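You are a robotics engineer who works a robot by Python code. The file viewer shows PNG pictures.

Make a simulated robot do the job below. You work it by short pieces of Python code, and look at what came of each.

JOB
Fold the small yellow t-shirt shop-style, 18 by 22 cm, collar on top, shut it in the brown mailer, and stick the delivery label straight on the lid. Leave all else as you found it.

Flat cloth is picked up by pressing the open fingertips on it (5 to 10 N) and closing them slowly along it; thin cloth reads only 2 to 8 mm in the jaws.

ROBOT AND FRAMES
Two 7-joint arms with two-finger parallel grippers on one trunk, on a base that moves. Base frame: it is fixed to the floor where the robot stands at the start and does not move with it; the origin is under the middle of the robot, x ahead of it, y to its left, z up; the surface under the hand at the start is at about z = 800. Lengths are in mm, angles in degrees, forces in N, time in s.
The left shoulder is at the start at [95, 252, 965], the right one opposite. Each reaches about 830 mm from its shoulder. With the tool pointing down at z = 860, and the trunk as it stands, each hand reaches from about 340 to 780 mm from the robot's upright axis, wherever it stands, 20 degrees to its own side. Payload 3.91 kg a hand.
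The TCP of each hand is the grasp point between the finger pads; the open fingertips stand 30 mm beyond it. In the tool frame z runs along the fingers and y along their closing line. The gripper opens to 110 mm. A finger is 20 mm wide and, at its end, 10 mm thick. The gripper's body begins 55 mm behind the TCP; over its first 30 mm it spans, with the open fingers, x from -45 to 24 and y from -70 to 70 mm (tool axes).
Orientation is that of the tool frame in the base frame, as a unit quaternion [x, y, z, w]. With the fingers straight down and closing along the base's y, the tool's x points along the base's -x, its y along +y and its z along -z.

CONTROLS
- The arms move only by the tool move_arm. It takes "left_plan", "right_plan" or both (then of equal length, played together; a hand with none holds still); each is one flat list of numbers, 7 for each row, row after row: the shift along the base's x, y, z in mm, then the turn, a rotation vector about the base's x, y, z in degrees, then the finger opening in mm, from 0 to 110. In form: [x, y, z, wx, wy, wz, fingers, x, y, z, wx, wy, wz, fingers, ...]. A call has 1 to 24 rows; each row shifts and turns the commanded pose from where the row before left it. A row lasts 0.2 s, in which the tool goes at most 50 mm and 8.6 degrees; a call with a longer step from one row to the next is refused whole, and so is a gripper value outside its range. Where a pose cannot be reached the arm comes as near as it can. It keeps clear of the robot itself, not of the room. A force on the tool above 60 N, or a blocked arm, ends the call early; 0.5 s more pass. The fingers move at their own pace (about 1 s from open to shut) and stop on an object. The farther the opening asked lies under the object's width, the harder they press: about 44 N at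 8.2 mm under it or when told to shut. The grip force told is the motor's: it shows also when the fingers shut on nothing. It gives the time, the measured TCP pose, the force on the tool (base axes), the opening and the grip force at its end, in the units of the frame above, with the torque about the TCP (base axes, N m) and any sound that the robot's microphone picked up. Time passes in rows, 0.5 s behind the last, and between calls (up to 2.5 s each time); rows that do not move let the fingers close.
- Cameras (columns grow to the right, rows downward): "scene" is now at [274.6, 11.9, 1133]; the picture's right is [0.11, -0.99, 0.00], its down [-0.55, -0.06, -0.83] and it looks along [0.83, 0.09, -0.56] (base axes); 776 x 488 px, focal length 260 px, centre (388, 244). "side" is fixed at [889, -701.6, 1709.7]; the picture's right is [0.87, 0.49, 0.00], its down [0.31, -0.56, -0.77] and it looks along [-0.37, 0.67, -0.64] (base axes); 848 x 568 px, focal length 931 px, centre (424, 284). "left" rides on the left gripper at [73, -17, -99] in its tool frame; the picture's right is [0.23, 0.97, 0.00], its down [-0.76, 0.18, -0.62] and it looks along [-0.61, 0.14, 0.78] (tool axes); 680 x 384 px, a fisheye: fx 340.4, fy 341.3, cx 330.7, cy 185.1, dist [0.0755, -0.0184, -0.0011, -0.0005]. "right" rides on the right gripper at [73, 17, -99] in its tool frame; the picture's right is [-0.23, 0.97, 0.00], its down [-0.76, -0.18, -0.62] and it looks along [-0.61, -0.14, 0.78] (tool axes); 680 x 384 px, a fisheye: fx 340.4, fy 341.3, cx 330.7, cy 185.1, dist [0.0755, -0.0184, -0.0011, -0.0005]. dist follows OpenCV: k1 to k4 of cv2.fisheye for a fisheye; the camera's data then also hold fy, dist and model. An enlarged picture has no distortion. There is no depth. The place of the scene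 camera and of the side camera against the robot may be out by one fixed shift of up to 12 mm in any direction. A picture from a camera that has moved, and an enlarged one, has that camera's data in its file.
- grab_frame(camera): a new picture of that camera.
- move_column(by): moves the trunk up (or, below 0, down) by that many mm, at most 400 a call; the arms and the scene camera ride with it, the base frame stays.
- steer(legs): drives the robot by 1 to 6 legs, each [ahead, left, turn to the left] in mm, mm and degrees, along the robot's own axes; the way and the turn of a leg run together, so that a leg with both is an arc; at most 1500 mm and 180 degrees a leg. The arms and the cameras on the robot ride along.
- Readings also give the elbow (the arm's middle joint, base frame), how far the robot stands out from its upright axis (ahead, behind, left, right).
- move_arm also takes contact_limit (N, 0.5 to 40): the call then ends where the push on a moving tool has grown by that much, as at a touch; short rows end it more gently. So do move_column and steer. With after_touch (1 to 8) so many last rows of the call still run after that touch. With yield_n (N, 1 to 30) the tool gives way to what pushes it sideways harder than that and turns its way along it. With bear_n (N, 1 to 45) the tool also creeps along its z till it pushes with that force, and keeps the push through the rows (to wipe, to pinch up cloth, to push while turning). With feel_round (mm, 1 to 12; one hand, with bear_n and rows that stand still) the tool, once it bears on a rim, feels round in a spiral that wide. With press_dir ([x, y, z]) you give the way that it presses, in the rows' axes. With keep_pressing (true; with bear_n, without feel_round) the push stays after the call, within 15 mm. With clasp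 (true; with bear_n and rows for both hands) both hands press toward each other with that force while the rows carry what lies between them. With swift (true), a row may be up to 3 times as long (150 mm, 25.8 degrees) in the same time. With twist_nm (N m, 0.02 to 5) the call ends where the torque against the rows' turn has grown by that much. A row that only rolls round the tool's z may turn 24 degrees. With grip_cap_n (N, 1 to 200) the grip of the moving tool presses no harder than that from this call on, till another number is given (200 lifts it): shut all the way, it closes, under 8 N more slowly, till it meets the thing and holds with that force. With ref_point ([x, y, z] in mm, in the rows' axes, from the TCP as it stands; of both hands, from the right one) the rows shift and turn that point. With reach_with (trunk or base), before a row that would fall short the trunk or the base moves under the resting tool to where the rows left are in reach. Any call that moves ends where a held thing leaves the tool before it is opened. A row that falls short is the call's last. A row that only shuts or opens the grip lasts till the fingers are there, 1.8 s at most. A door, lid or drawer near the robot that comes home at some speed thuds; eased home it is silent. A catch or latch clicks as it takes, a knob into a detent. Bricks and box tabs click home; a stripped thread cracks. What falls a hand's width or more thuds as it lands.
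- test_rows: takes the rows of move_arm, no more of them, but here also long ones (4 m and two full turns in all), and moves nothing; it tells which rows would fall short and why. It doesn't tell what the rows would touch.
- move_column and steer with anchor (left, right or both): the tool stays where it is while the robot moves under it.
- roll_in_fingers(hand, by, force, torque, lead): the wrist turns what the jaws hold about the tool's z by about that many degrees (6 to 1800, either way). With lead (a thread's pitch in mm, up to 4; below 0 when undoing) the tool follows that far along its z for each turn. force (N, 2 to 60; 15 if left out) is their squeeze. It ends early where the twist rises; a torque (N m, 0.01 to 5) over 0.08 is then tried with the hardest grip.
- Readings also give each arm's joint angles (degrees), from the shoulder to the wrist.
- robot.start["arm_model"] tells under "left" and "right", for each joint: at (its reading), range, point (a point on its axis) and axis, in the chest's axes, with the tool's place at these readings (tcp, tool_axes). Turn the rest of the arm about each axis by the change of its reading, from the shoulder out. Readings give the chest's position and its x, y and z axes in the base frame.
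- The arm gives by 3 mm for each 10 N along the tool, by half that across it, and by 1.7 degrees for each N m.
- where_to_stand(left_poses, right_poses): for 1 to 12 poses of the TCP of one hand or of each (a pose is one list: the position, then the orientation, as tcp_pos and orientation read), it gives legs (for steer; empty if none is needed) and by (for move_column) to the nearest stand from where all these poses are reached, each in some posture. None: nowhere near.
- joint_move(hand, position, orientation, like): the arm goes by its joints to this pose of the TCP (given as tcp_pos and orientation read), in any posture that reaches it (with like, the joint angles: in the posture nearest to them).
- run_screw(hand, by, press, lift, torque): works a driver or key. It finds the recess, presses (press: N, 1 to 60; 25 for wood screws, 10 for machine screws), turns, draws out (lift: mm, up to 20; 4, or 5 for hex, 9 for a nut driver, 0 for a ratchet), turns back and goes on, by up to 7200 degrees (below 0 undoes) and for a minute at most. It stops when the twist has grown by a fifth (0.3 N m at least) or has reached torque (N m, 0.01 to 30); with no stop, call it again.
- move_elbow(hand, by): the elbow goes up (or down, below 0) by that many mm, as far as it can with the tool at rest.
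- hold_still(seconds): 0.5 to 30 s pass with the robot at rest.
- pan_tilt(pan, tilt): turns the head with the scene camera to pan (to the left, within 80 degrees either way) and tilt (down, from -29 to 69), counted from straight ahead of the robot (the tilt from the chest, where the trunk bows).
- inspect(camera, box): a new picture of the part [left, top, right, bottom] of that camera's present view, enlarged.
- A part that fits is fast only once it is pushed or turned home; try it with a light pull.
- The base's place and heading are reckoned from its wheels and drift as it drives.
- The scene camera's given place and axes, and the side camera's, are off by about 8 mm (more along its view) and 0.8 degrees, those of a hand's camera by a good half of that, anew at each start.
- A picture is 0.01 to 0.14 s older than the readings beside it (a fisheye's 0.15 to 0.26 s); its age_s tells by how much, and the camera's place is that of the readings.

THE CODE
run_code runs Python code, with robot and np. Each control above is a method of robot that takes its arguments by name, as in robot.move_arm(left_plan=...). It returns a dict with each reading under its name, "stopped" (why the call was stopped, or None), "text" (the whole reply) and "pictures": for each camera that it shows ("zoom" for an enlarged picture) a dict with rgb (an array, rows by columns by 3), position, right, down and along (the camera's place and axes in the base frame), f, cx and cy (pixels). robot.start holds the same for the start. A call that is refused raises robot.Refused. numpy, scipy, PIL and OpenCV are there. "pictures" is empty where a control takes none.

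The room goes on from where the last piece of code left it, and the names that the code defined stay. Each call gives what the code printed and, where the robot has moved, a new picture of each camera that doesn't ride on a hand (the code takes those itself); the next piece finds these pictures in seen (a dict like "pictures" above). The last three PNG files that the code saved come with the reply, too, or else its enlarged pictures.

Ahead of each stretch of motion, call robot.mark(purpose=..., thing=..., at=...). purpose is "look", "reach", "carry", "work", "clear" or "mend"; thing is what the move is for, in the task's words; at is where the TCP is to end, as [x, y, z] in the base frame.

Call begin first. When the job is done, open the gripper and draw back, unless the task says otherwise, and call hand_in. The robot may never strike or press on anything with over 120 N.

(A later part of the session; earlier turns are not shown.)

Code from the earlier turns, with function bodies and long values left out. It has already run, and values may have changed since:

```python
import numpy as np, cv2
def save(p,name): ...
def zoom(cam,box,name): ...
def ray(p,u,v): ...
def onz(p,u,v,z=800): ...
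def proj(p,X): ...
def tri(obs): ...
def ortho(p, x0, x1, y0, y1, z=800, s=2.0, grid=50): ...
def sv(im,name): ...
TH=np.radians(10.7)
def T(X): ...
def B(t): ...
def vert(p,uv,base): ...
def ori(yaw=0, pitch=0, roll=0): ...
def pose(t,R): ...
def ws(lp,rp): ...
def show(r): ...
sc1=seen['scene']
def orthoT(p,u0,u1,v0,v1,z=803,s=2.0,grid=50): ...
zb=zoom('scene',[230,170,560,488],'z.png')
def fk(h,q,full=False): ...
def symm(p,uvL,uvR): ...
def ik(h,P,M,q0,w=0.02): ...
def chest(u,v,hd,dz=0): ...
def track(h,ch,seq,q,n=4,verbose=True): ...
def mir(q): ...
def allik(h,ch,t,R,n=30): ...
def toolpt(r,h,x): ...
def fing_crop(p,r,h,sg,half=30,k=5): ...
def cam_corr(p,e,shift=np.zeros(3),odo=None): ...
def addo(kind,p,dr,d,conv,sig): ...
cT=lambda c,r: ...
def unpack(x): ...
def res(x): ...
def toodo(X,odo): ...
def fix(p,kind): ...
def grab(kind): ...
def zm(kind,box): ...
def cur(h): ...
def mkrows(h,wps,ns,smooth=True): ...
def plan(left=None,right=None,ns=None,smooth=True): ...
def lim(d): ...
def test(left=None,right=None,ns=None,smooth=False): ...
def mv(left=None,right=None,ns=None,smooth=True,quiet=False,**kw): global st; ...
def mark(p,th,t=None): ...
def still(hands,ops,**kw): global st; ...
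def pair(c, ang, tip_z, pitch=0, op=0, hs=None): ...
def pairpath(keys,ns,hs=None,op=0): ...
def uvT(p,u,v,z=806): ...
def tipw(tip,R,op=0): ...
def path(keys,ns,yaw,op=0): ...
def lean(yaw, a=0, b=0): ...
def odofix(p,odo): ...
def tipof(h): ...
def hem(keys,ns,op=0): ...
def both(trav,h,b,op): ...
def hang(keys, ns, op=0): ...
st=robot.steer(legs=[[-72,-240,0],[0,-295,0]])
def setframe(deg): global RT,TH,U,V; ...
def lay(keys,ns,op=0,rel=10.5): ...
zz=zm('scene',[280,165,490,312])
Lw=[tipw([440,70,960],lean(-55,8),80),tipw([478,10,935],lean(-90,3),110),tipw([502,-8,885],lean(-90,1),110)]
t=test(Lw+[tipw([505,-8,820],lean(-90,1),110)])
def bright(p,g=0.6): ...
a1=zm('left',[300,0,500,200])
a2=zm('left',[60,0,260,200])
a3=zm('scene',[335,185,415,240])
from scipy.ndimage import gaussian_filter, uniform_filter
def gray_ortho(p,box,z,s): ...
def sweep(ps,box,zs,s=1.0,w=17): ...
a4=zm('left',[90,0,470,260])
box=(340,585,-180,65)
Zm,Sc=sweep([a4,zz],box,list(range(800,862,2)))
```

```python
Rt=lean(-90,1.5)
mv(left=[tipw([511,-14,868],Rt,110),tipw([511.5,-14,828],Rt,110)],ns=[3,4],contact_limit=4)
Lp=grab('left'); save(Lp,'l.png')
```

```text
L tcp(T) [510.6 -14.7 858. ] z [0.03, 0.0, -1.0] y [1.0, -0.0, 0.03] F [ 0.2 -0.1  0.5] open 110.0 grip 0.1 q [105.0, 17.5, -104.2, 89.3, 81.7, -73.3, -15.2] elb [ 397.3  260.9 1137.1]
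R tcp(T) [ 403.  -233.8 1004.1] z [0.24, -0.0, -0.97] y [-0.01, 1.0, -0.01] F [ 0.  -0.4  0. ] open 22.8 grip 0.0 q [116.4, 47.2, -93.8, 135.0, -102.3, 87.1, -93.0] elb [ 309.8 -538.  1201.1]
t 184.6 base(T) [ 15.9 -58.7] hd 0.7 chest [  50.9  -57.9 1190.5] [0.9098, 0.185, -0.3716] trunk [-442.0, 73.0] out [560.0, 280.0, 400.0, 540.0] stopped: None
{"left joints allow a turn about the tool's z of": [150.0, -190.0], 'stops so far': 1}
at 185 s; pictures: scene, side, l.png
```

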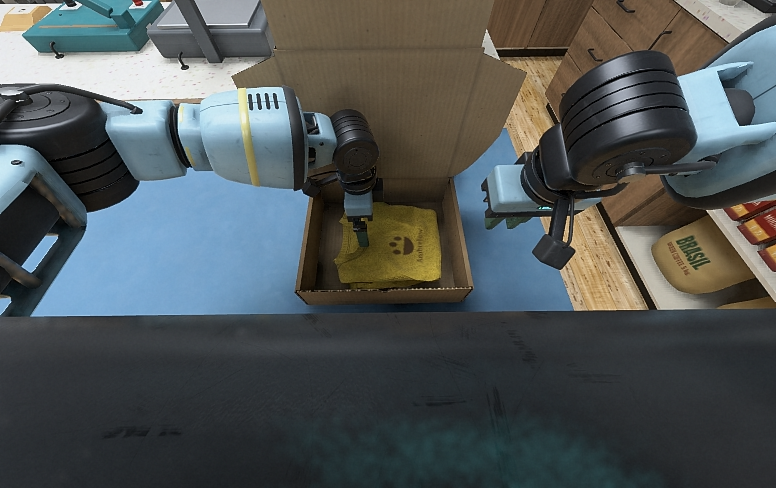

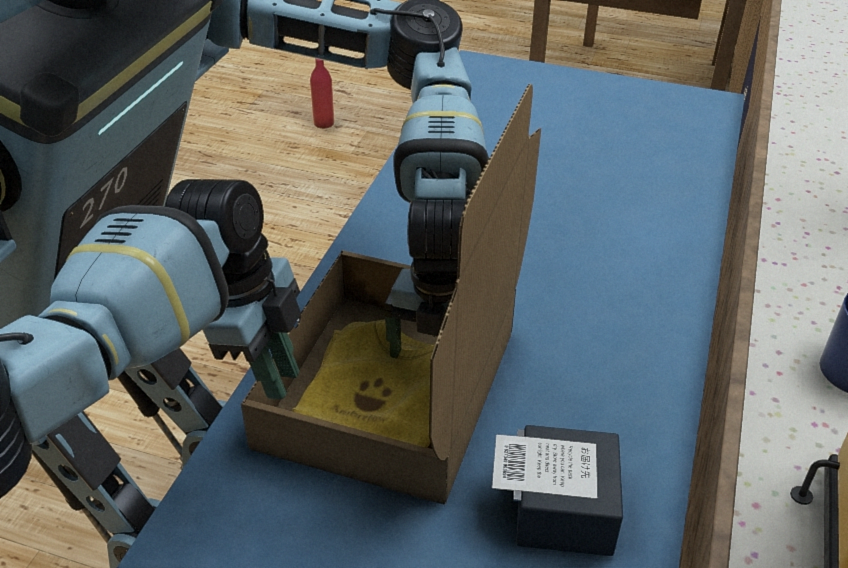

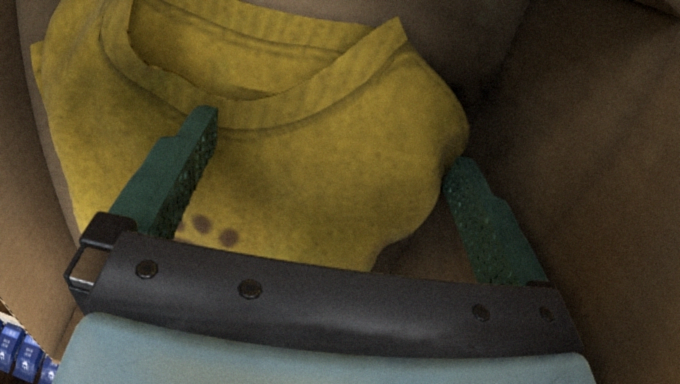

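```python
mv(left=[tipw([495,-14,826],Rt,110),tipw([483,-14,826],Rt,86),tipw([483,-14,826],Rt,86)],ns=[4,5,1],smooth=False)
Lp=grab('left'); save(Lp,'l.png'); zz=zm('scene',[280,165,490,312]); sv(orthoT(zz,320,590,-210,110,z=830,s=3,grid=50),'o1.png')
```

```text
L tcp(T) [482.5 -13.3 856. ] z [0.03, -0.01, -1.0] y [1.0, -0.0, 0.03] F [ 0.2 -0.2  0.4] open 85.2 grip 0.1 q [105.3, 19.2, -105.5, 95.8, 80.3, -72.6, -10.0] elb [ 395.3  270.3 1139. ]
R tcp(T) [ 403.  -233.8 1004.1] z [0.24, -0.0, -0.97] y [-0.01, 1.0, -0.01] F [ 0.  -0.3  0. ] open 22.8 grip 0.1 q [116.3, 47.2, -93.8, 135.0, -102.3, 87.0, -93.0] elb [ 308.7 -537.6 1201. ]
t 186.7 base(T) [ 15.9 -58.7] hd 0.7 chest [  50.7  -57.8 1190.8] [0.91, 0.185, -0.3709] trunk [-442.0, 73.0] out [520.0, 280.0, 410.0, 540.0] stopped: None
{"left joints allow a turn about the tool's z of": [160.0, -210.0], 'stops so far': 1}
at 187 s; pictures: scene, side, l.png, o1.png
```

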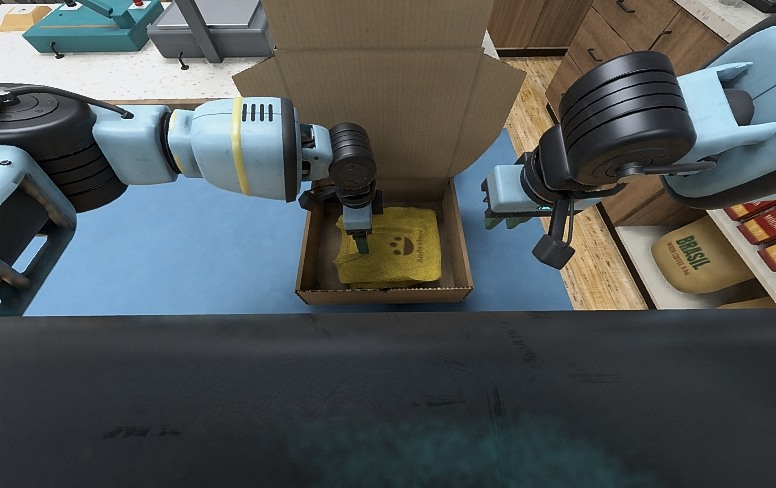

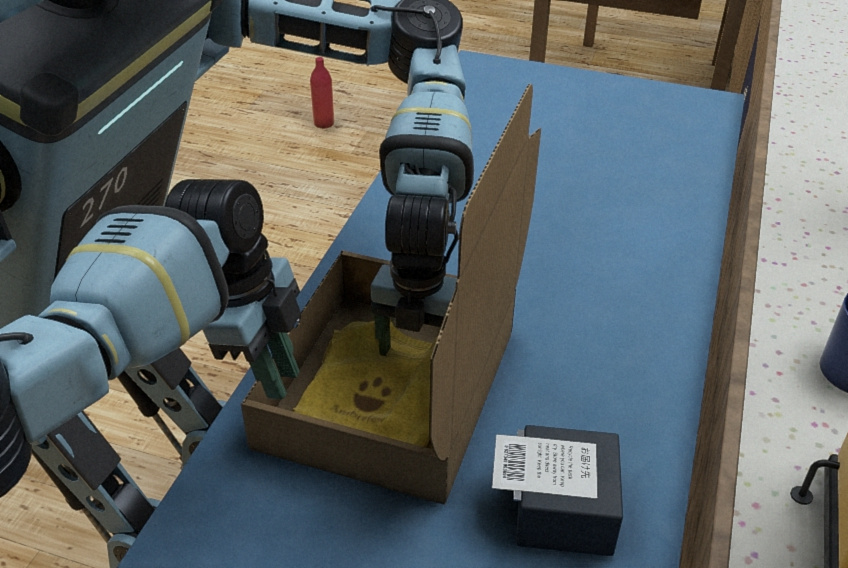

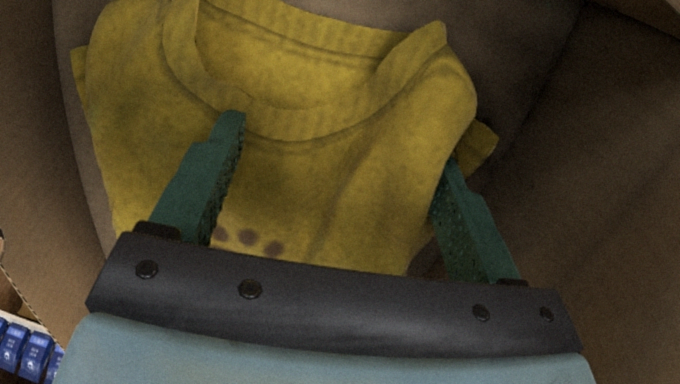

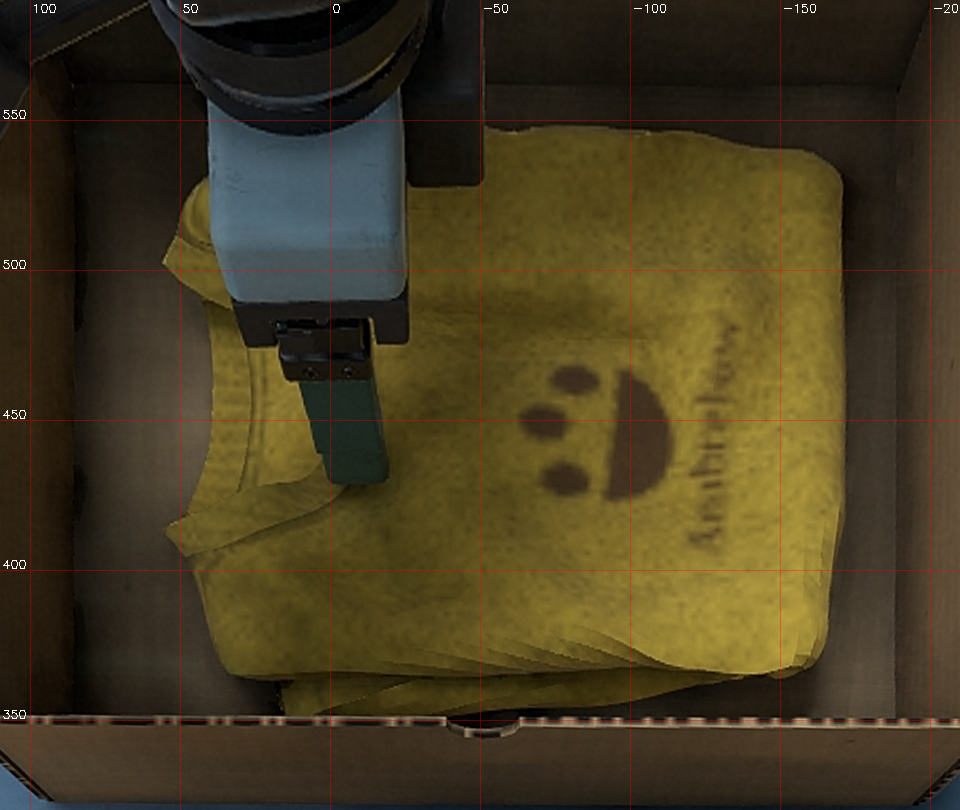

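```python
for nm,uv in dict(farcorner=(499,139),farcorner2=(477,121),nearcorner=(71,52),dome=(477,95)).items(): print(nm,T(onz(Lp,*uv,806)),T(onz(Lp,*uv,815)),T(onz(Lp,*uv,840)))
a1=zm('left',[380,10,560,230]); sv(bright(a1,0.8),'a.png'); sv(orthoT(Lp,320,600,-130,110,z=812,s=2.8,grid=50),'o1.png')
```

```text
farcorner [574.1  -2.1 806. ] [567.1   2.  815. ] [547.5  13.4 840. ]
farcorner2 [555.4   5.  806. ] [549.5   8.6 815. ] [533.   18.9 840. ]
nearcorner [343.2   5.6 806. ] [349.9   9.2 815. ] [368.8  19.4 840. ]
dome [548.5  18.8 806. ] [543.   21.6 815. ] [527.7  29.6 840. ]
at 187 s; pictures: a.png, o1.png
```

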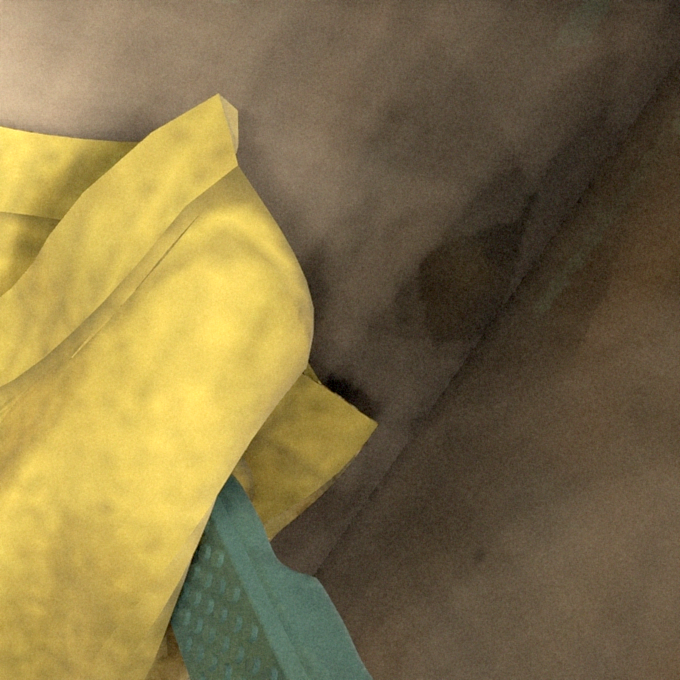

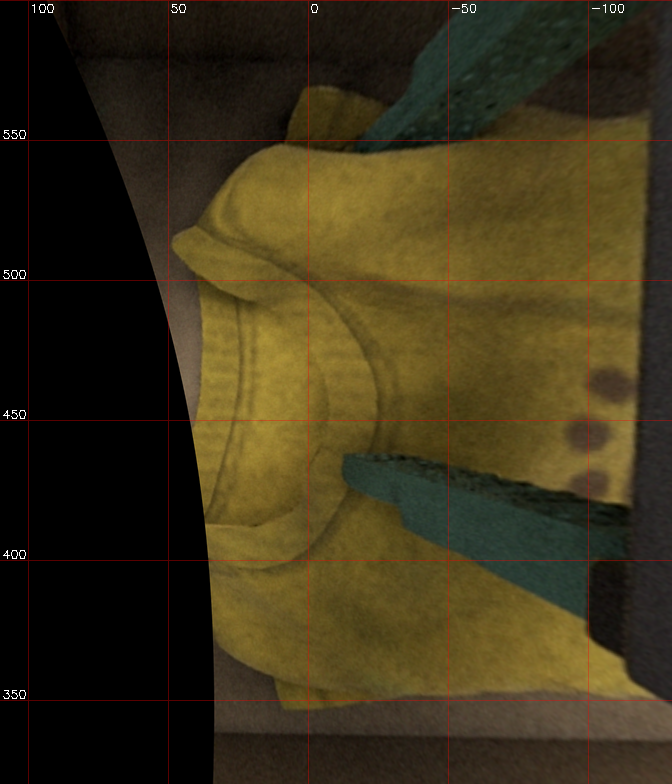

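```python
mv(left=[tipw([488,-14,828],Rt,96),tipw([488,-12,850],Rt,98),tipw([484,-8,885],Rt,98)],ns=[2,2,2],smooth=False)
Lp=grab('left'); save(Lp,'l.png'); sv(orthoT(Lp,320,600,-190,110,z=826,s=2.8,grid=50),'o1.png')
```

```text
L tcp(T) [482.9  -8.4 914.7] z [0.03, 0.0, -1.0] y [1.0, -0.0, 0.03] F [ 0.1 -0.1 -0.1] open 99.1 grip 0.1 q [111.0, 21.0, -102.5, 99.6, 85.5, -77.5, -9.8] elb [ 395.7  280.6 1172.6]
R tcp(T) [ 403.  -233.9 1003.9] z [0.24, -0.0, -0.97] y [-0.01, 1.0, -0.01] F [ 0.  -0.3  0. ] open 22.8 grip 0.1 q [116.3, 47.2, -93.8, 135.0, -102.3, 87.0, -93.0] elb [ 309.6 -538.  1201. ]
t 188.6 base(T) [ 15.9 -58.7] hd 0.7 chest [  50.8  -57.8 1190.7] [0.9099, 0.185, -0.3712] trunk [-442.0, 73.0] out [530.0, 280.0, 410.0, 540.0] stopped: None
{"left joints allow a turn about the tool's z of": [160.0, -180.0], 'stops so far': 1}
at 189 s; pictures: scene, side, l.png, o1.png
```

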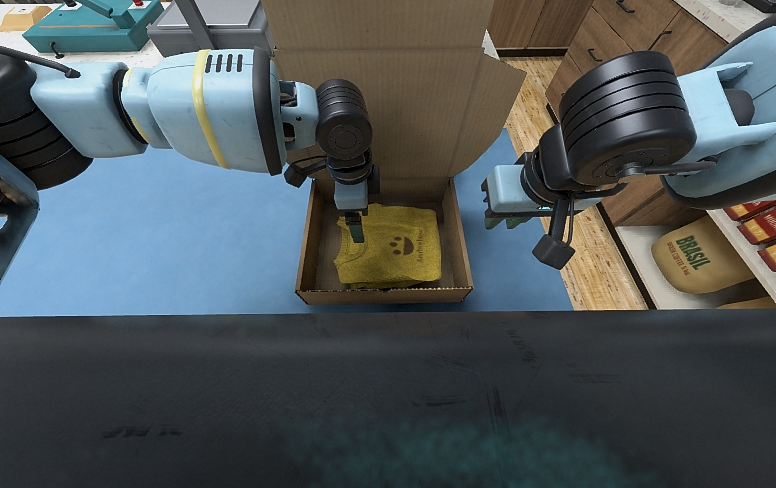

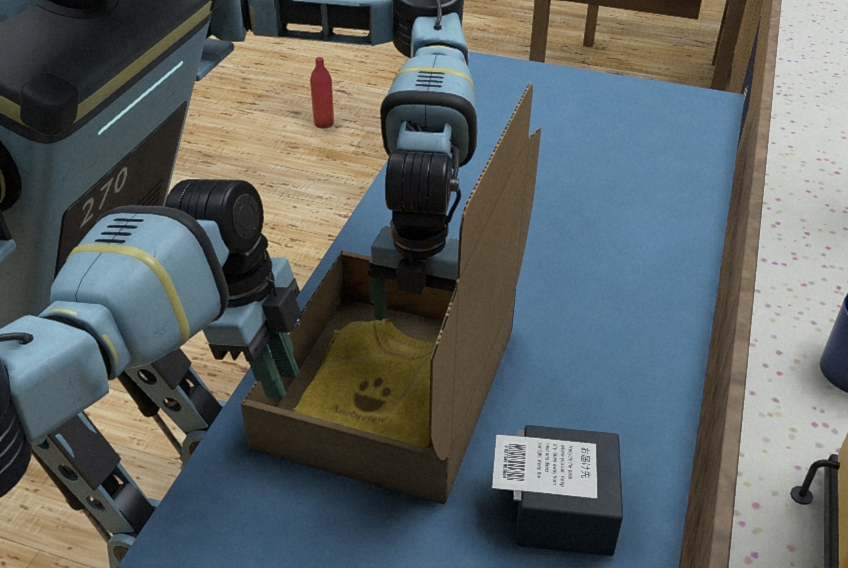

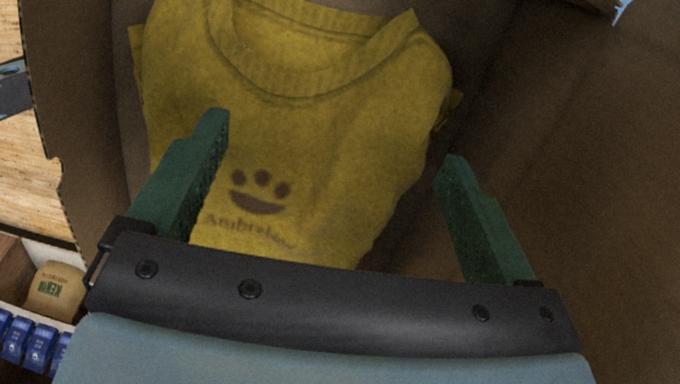

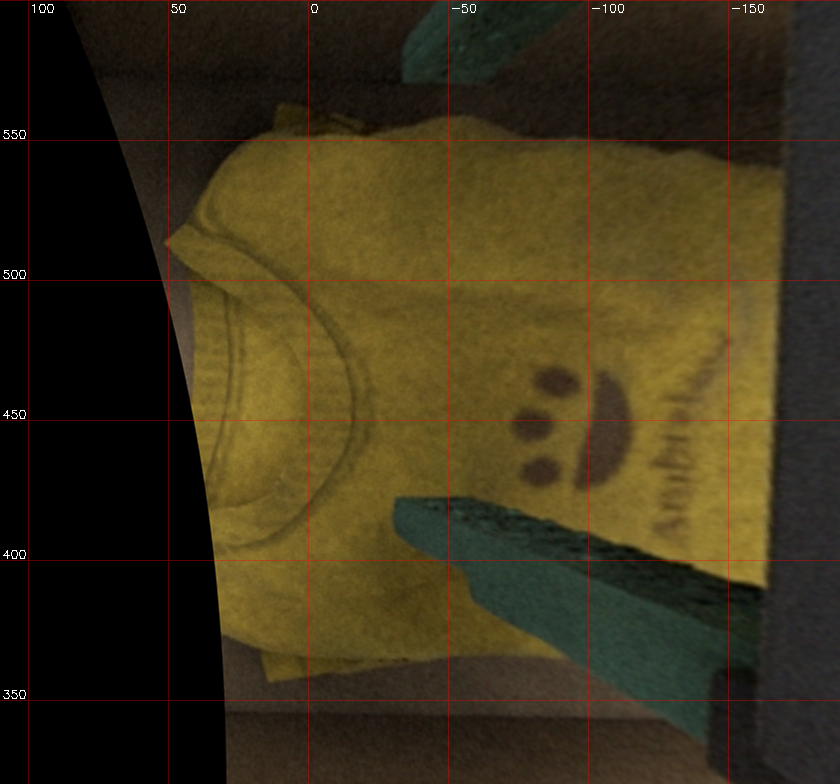

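```python
Rt=lean(-90,0)
mv(left=[tipw([400,-9,903],Rt,75),tipw([311,-10,900],Rt,60)],ns=[3,4])
Lp=grab('left'); save(Lp,'l.png'); sv(np.hstack([orthoT(Lp,290,420,-120,60,z=885,s=4,grid=10),orthoT(Lp,290,420,-120,60,z=812,s=4,grid=10)]),'o1.png')
sv(orthoT(zm('scene',[280,165,490,312]),310,600,-220,120,z=885,s=2.6,grid=50),'o2.png')
```

```text
L tcp(T) [311.  -10.2 930.6] z [0.0, -0.0, -1.0] y [1.0, 0.01, 0.0] F [ 0.1 -0.1  0.2] open 60.1 grip 0.0 q [112.4, 21.0, -103.2, 131.4, 81.6, -80.0, 22.3] elb [ 396.4  280.4 1179.2]
R tcp(T) [ 403.1 -234.  1004. ] z [0.24, -0.0, -0.97] y [-0.01, 1.0, -0.01] F [ 0.  -0.4  0. ] open 22.8 grip 0.1 q [116.5, 47.2, -93.7, 135.0, -102.2, 87.1, -93.0] elb [ 309.7 -538.1 1200.2]
t 190.5 base(T) [ 15.9 -58.7] hd 0.7 chest [  51.1  -57.9 1189.9] [0.9093, 0.1849, -0.3729] trunk [-442.0, 73.0] out [440.0, 280.0, 420.0, 540.0] stopped: None
{"left joints allow a turn about the tool's z of": [190.0, -150.0], 'stops so far': 1}
at 190 s; pictures: scene, side, l.png, o1.png, o2.png
```

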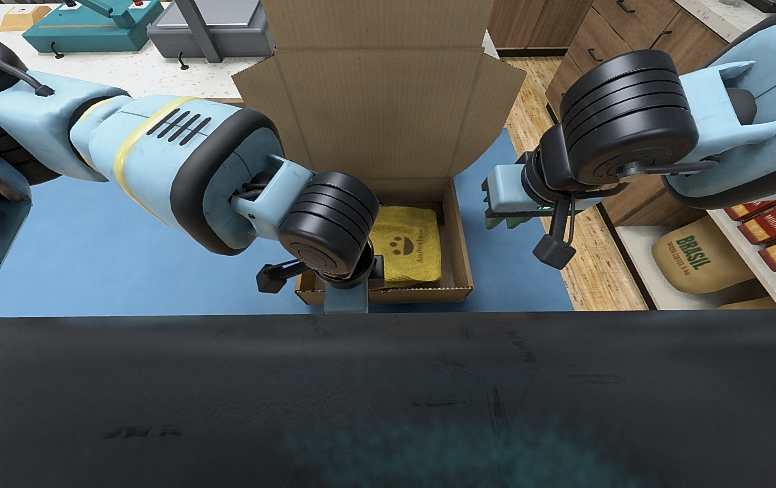

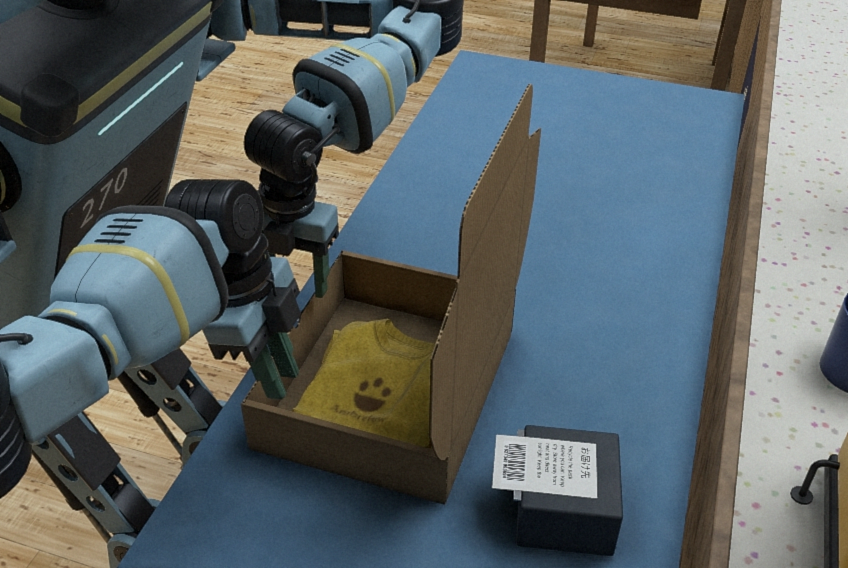

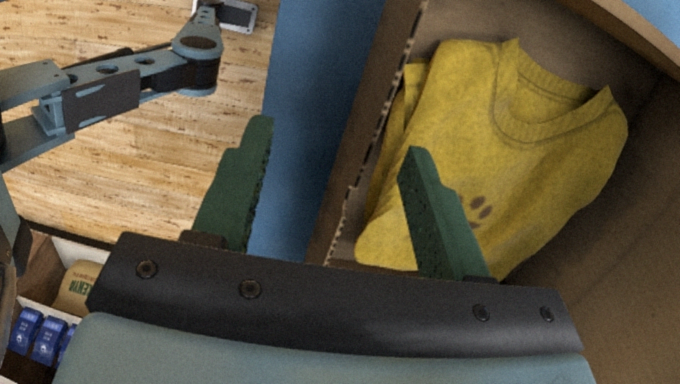

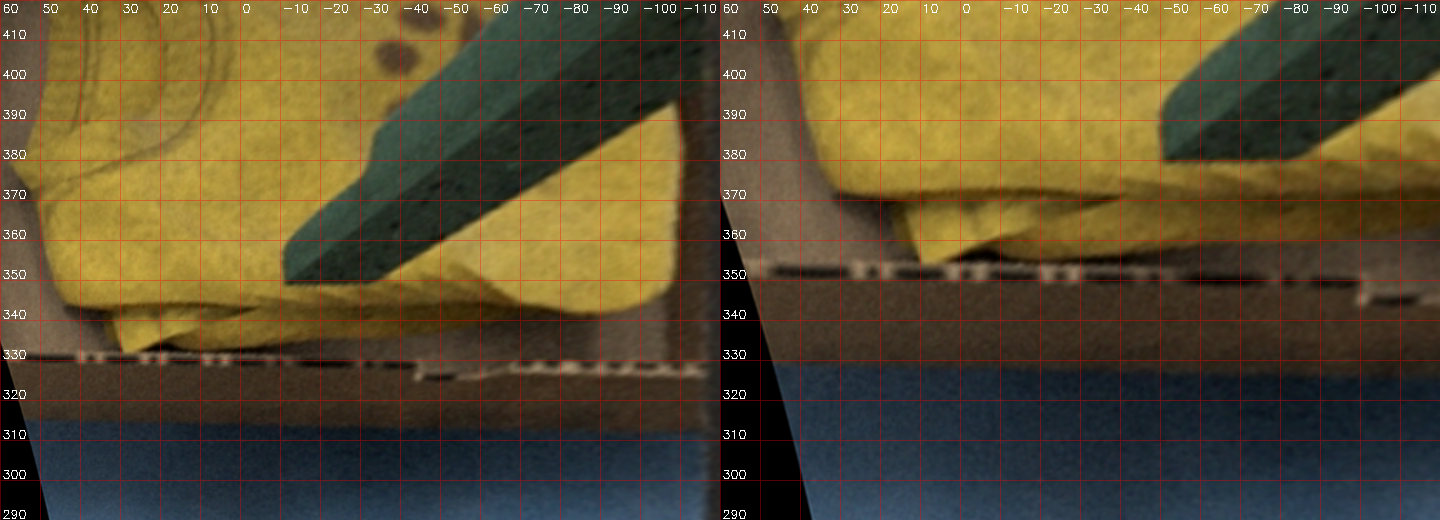

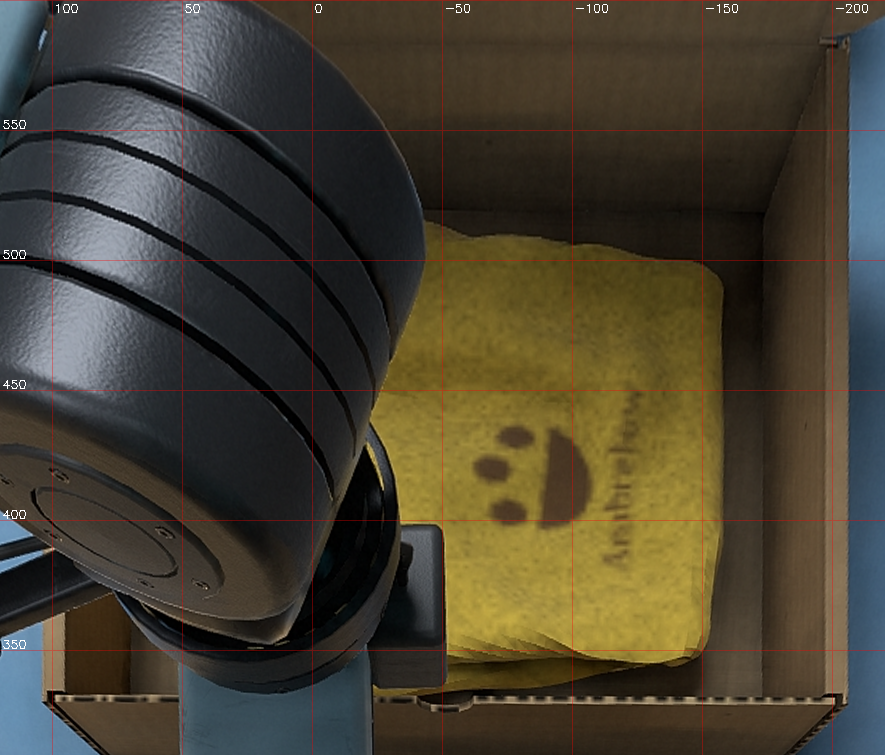

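```python
mv(left=[tipw([306.5,-12,880],Rt,60),tipw([306.5,-12,835],Rt,60)],ns=[2,3],quiet=True)
mv(left=[tipw([306.5,-12,809],Rt,60)],ns=[4],contact_limit=3)
z0=tipof('left')[2]; z0=max(809,z0+(2 if st['stopped'] else 0))
mv(left=[tipw([339,-12,z0],Rt,66)],ns=[7])
Lp=grab('left'); save(Lp,'l.png')
mv(left=[tipw([325,-12,z0+4],Rt,66),tipw([322,-12,860],Rt,66),tipw([335,-5,905],Rt,70)],ns=[2,3,2],quiet=True)
Lp=grab('left'); sv(orthoT(Lp,320,600,-190,110,z=815,s=2.8,grid=50),'o1.png')
```

```text
L tcp(T) [306.4 -12.1 839. ] z [0.0, -0.0, -1.0] y [1.0, -0.0, 0.0] F [ 0.1 -0.1  0.2] open 60.1 grip 0.1 q [102.9, 18.9, -112.6, 125.7, 67.4, -74.9, 22.4] elb [ 393.3  269.7 1119.9]
R tcp(T) [ 403.  -233.8 1004.1] z [0.24, -0.0, -0.97] y [-0.01, 1.0, -0.01] F [ 0.  -0.3  0.1] open 22.8 grip 0.0 q [116.5, 47.2, -93.7, 135.0, -102.1, 87.2, -93.0] elb [ 309.7 -538.1 1200.2]
t 193.5 base(T) [ 15.9 -58.6] hd 0.7 chest [  51.3  -57.9 1189.7] [0.9091, 0.1848, -0.3733] trunk [-442.0, 73.0] out [440.0, 280.0, 410.0, 540.0] stopped: None
{"left joints allow a turn about the tool's z of": [210.0, -170.0], 'stops so far': 1}
L tcp(T) [339.2 -13.  839.2] z [0.0, 0.0, -1.0] y [1.0, 0.0, 0.0] F [-0.2 -0.4  0.5] open 66.1 grip 0.0 q [103.7, 19.9, -111.4, 120.6, 70.4, -73.7, 16.1] elb [ 392.1  275.2 1124.9]
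R tcp(T) [ 403.  -233.8 1004. ] z [0.24, -0.0, -0.97] y [-0.01, 1.0, -0.01] F [ 0.  -0.3  0. ] open 22.8 grip 0.1 q [116.5, 47.2, -93.7, 135.0, -102.1, 87.2, -93.0] elb [ 309.7 -538.1 1200.2]
t 195.1 base(T) [ 15.9 -58.7] hd 0.7 chest [  51.3  -57.9 1189.7] [0.9091, 0.1848, -0.3734] trunk [-442.0, 73.0] out [440.0, 280.0, 410.0, 540.0] stopped: None
{"left joints allow a turn about the tool's z of": [190.0, -180.0], 'stops so far': 1}
at 197 s; pictures: scene, side, l.png, o1.png
```

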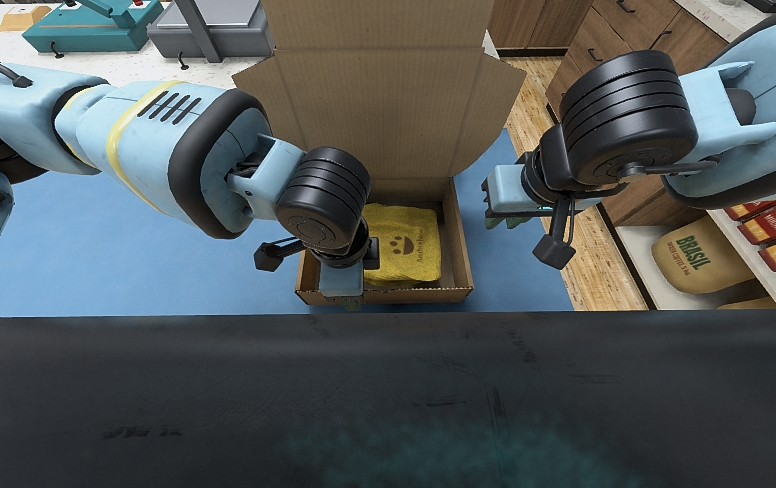

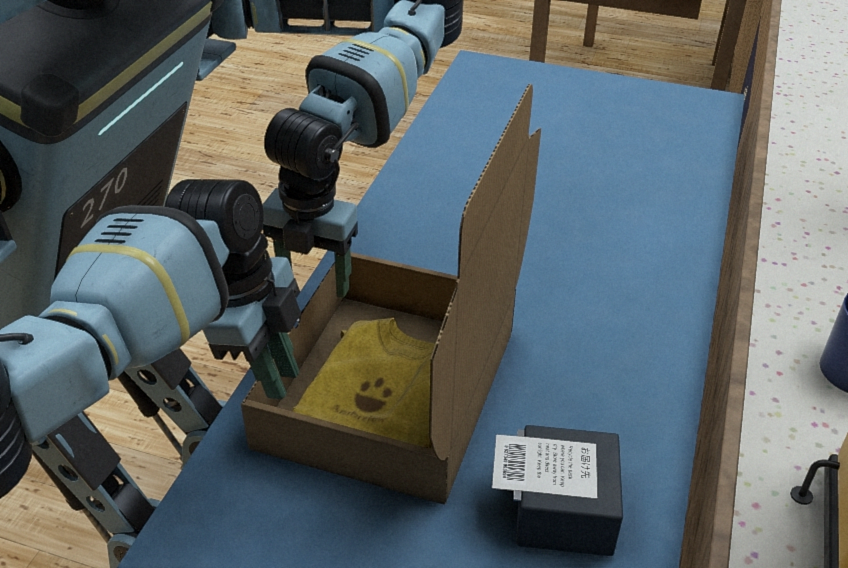

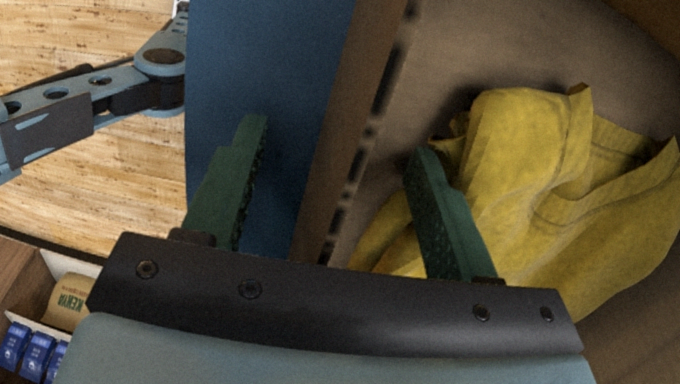

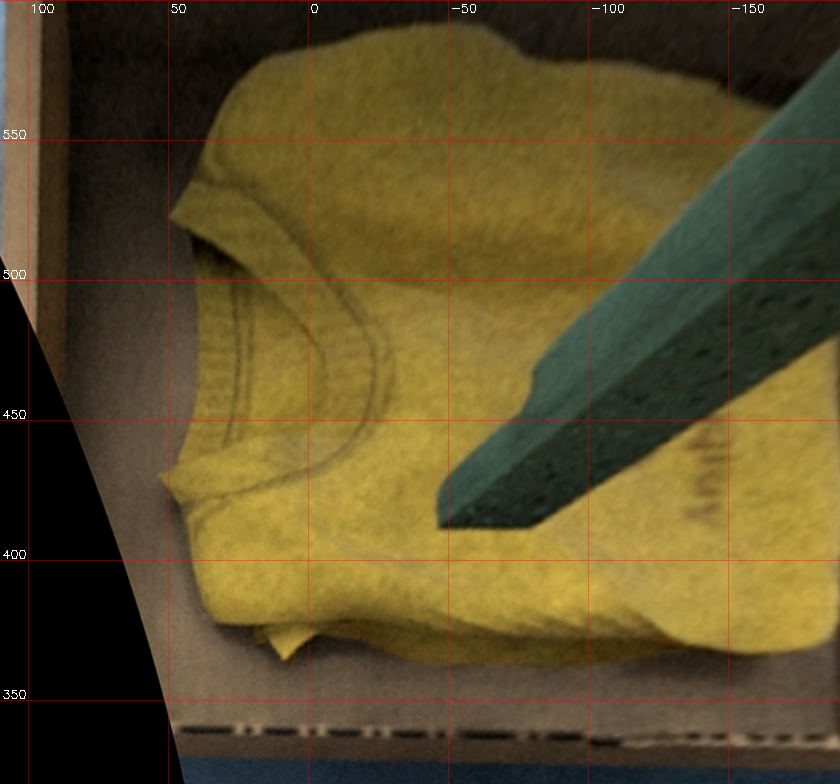

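```python
Rt=lean(-110,0); d=np.array([np.cos(np.radians(20)),-np.sin(np.radians(20)),0]); c=np.array([510.5,4.8,0])
mv(left=[tipw([440,2,905],lean(-104,0),100),tipw(c+[-4,0,880],Rt,110)],ns=[4,4])
Lp=grab('left'); sv(orthoT(Lp,420,610,-120,80,z=812,s=4,grid=50),'o1.png')
```

```text
L tcp(T) [506.9   4.2 909.6] z [-0.0, 0.0, -1.0] y [0.94, -0.34, -0.0] F [ 0.2 -0.2  0.2] open 110.0 grip 0.1 q [110.9, 21.3, -103.0, 93.8, 88.4, -77.0, -35.9] elb [ 395.5  281.6 1170.8]
R tcp(T) [ 402.9 -233.9 1004.2] z [0.24, -0.0, -0.97] y [-0.01, 1.0, -0.01] F [-0.1 -0.3 -0.1] open 22.8 grip 0.1 q [116.4, 47.2, -93.8, 135.0, -102.2, 87.1, -93.0] elb [ 309.6 -538.3 1201.1]
t 199.2 base(T) [ 15.9 -58.7] hd 0.7 chest [  50.6  -58.  1190.3] [0.9096, 0.185, -0.372] trunk [-442.0, 73.0] out [560.0, 280.0, 420.0, 540.0] stopped: None
{"left joints allow a turn about the tool's z of": [130.0, -210.0], 'stops so far': 1}
at 199 s; pictures: scene, side, o1.png
```

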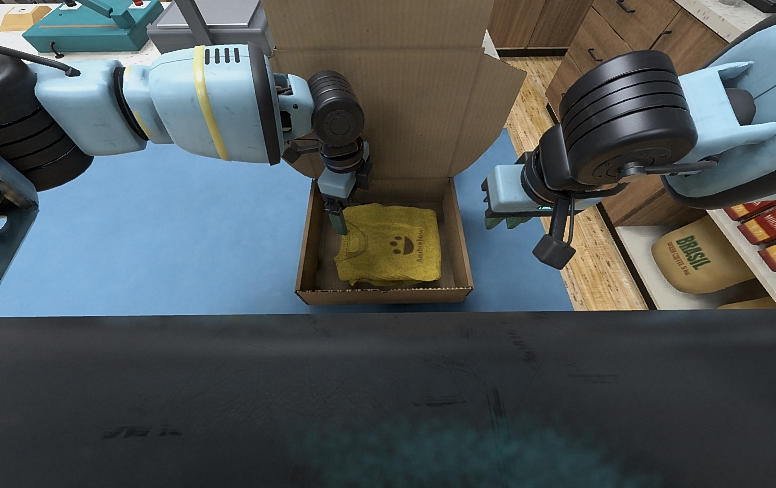

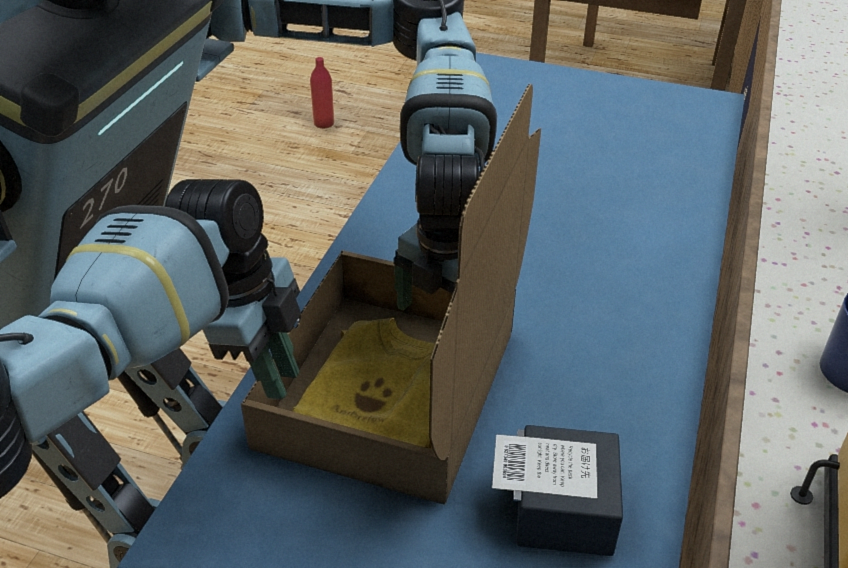

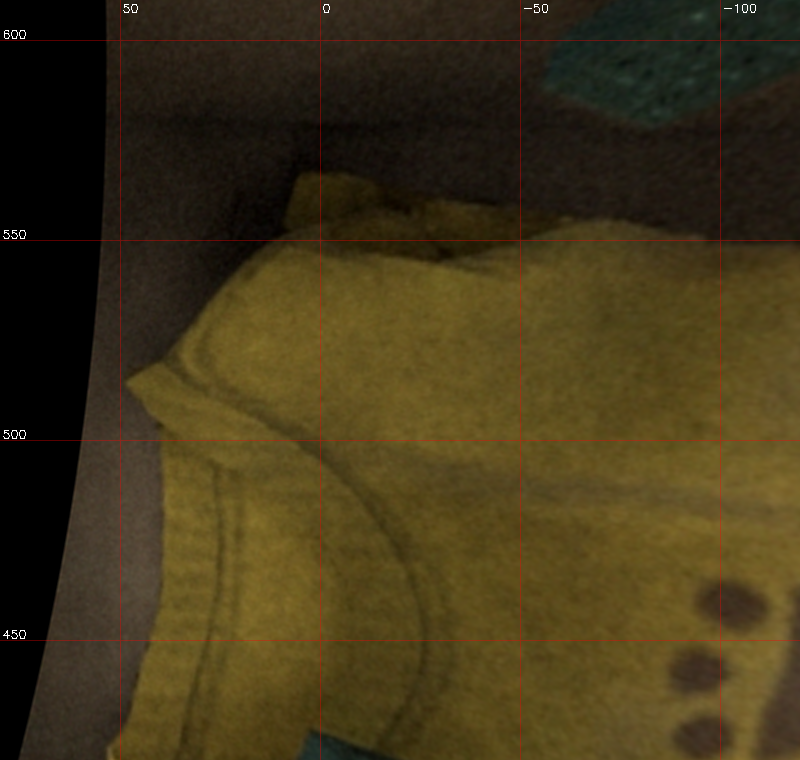

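```python
c=np.array([509.5,4.5,0])
mv(left=[tipw(c+[0,0,835],Rt,110)],ns=[4],quiet=True)
mv(left=[tipw(c+[0,0,810],Rt,110)],ns=[4],contact_limit=2.5)
z0=max(810,tipof('left')[2]+(1 if st['stopped'] else 0))
mv(left=[tipw(c-16*d+[0,0,z0],Rt,78),tipw(c-16*d+[0,0,z0],Rt,78)],ns=[8,1],smooth=False)
Lp=grab('left'); save(Lp,'l.png')
mv(left=[tipw(c-9*d+[0,0,z0+8],Rt,92),tipw(c-7*d+[0,0,860],Rt,94),tipw(c+[-8,0,895],lean(-104,0),94)],ns=[3,3,2],quiet=True)
Lp=grab('left'); sv(orthoT(Lp,330,610,-190,80,z=818,s=3,grid=50),'o1.png')
```

```text
L tcp(T) [509.8   4.7 840.5] z [-0.0, -0.01, -1.0] y [0.94, -0.34, -0.0] F [ 0.3 -0.3  0.4] open 110.0 grip 0.1 q [104.5, 19.5, -106.5, 88.7, 83.5, -70.8, -38.0] elb [ 393.7  272.7 1133.9]
R tcp(T) [ 403.  -233.8 1004. ] z [0.24, -0.0, -0.97] y [-0.01, 1.0, -0.01] F [-0.  -0.2  0. ] open 22.8 grip 0.1 q [116.3, 47.2, -93.8, 135.0, -102.3, 87.0, -93.0] elb [ 309.6 -538.3 1201.1]
t 201.9 base(T) [ 15.9 -58.7] hd 0.7 chest [  50.6  -58.  1190.8] [0.91, 0.185, -0.3711] trunk [-442.0, 73.0] out [560.0, 280.0, 410.0, 540.0] stopped: None
{"left joints allow a turn about the tool's z of": [130.0, -210.0], 'stops so far': 1}
L tcp(T) [494.8   9.9 840.6] z [0.0, 0.0, -1.0] y [0.94, -0.34, 0.0] F [ 0.4 -0.2  0.4] open 77.2 grip 0.7 q [104.6, 21.1, -107.0, 93.0, 81.9, -70.9, -34.6] elb [ 391.6  281.4 1134.9]
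R tcp(T) [ 403.  -233.8 1004.1] z [0.24, -0.0, -0.97] y [-0.01, 1.0, -0.01] F [-0.1 -0.3  0. ] open 22.8 grip 0.1 q [116.3, 47.2, -93.8, 135.0, -102.3, 87.0, -93.0] elb [ 308.7 -537.9 1201. ]
t 203.7 base(T) [ 15.9 -58.7] hd 0.7 chest [  50.5  -57.9 1190.8] [0.91, 0.185, -0.3711] trunk [-442.0, 73.0] out [540.0, 280.0, 420.0, 540.0] stopped: None
{"left joints allow a turn about the tool's z of": [130.0, -210.0], 'stops so far': 1}
at 206 s; pictures: scene, side, l.png, o1.png
```

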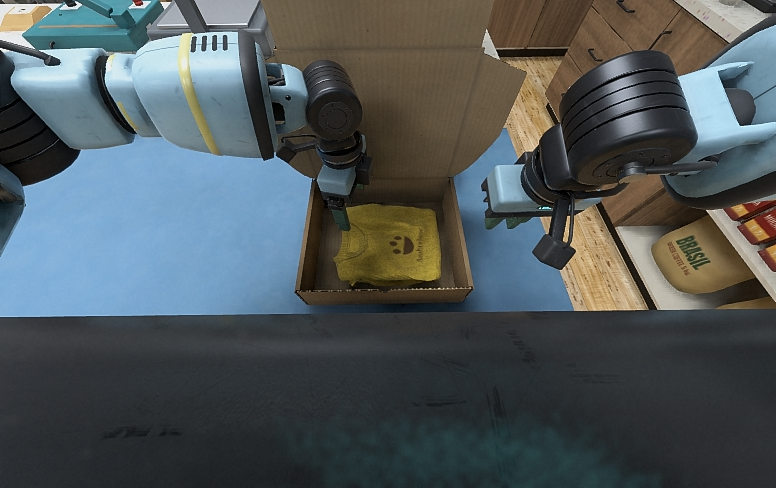

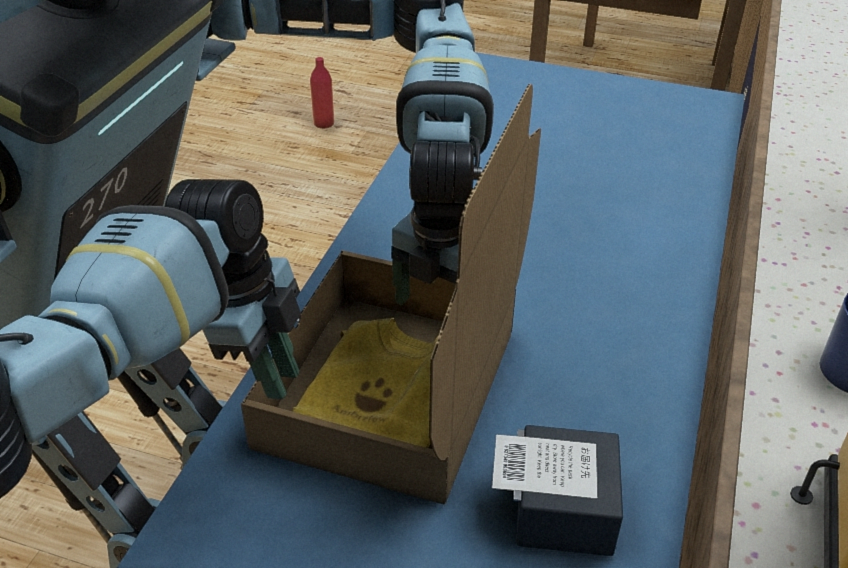

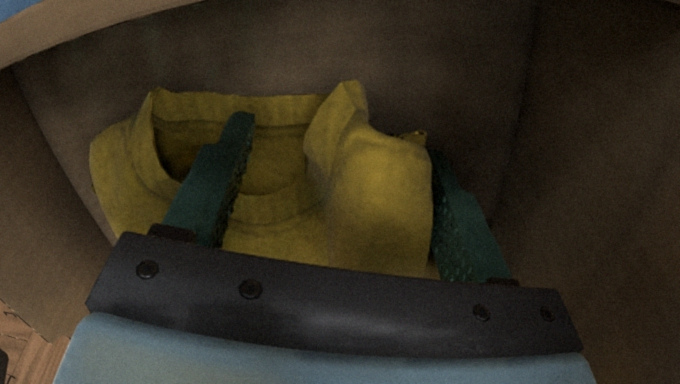

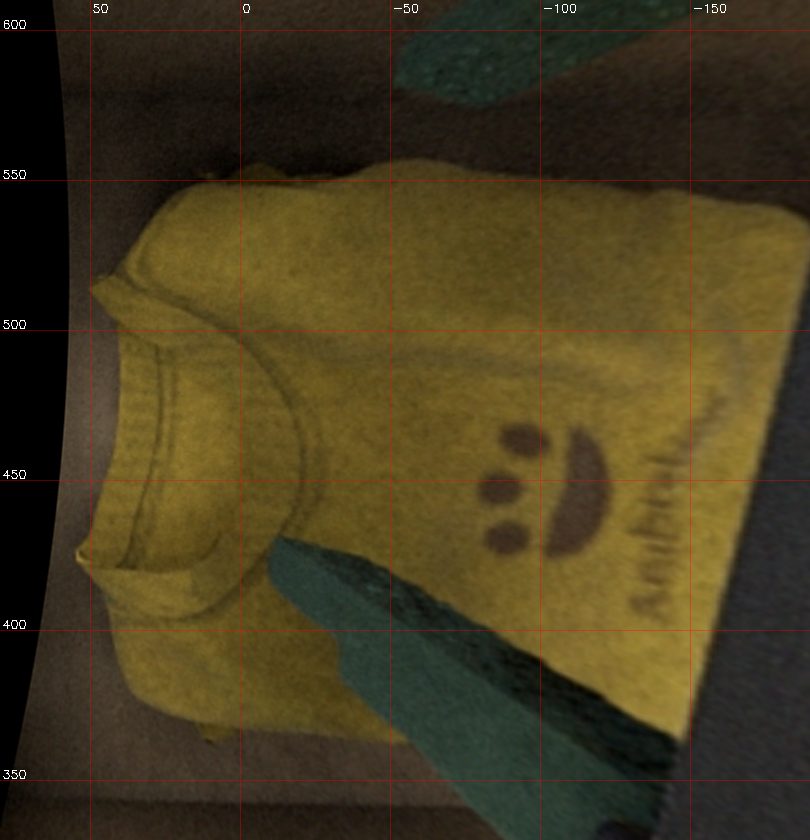

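```python
def planeview(p,O,ex,ey,x0,x1,y0,y1,s=2.0,grid=50):
    # picture of the plane O + x*ex + y*ey (table frame); x to the right, y up
    ex=np.array(ex,float);ey=np.array(ey,float);ez=np.cross(ey,-ex)
    M=np.stack([ey,-ex,ez]); q=dict(p)
    q['position']=M@(T(p['position'])-np.array(O,float))
    for k in('right','down','along'): q[k]=M@T(p[k])
    return ortho(q,y0,y1,-x1,-x0,0,s,grid)
sc=zm('scene',[220,0,540,200])
sv(planeview(sc,[583,0,0],[0,-1,0],[0,0,1],-200,300,860,1230,s=2),'o1.png')
sv(planeview(sc1,[0,0,0],[0,-1,0],[0,0,1],-200,300,860,1230,s=2),'o2.png') if False else None
TH0=TH; setframe(10.7); sv(planeview(fix(zb,'scene'),[561,0,0],[0,-1,0],[0,0,1],-200,300,860,1230,s=2),'o2.png'); setframe(12.4)
```

```text
at 206 s; pictures: o1.png, o2.png
```

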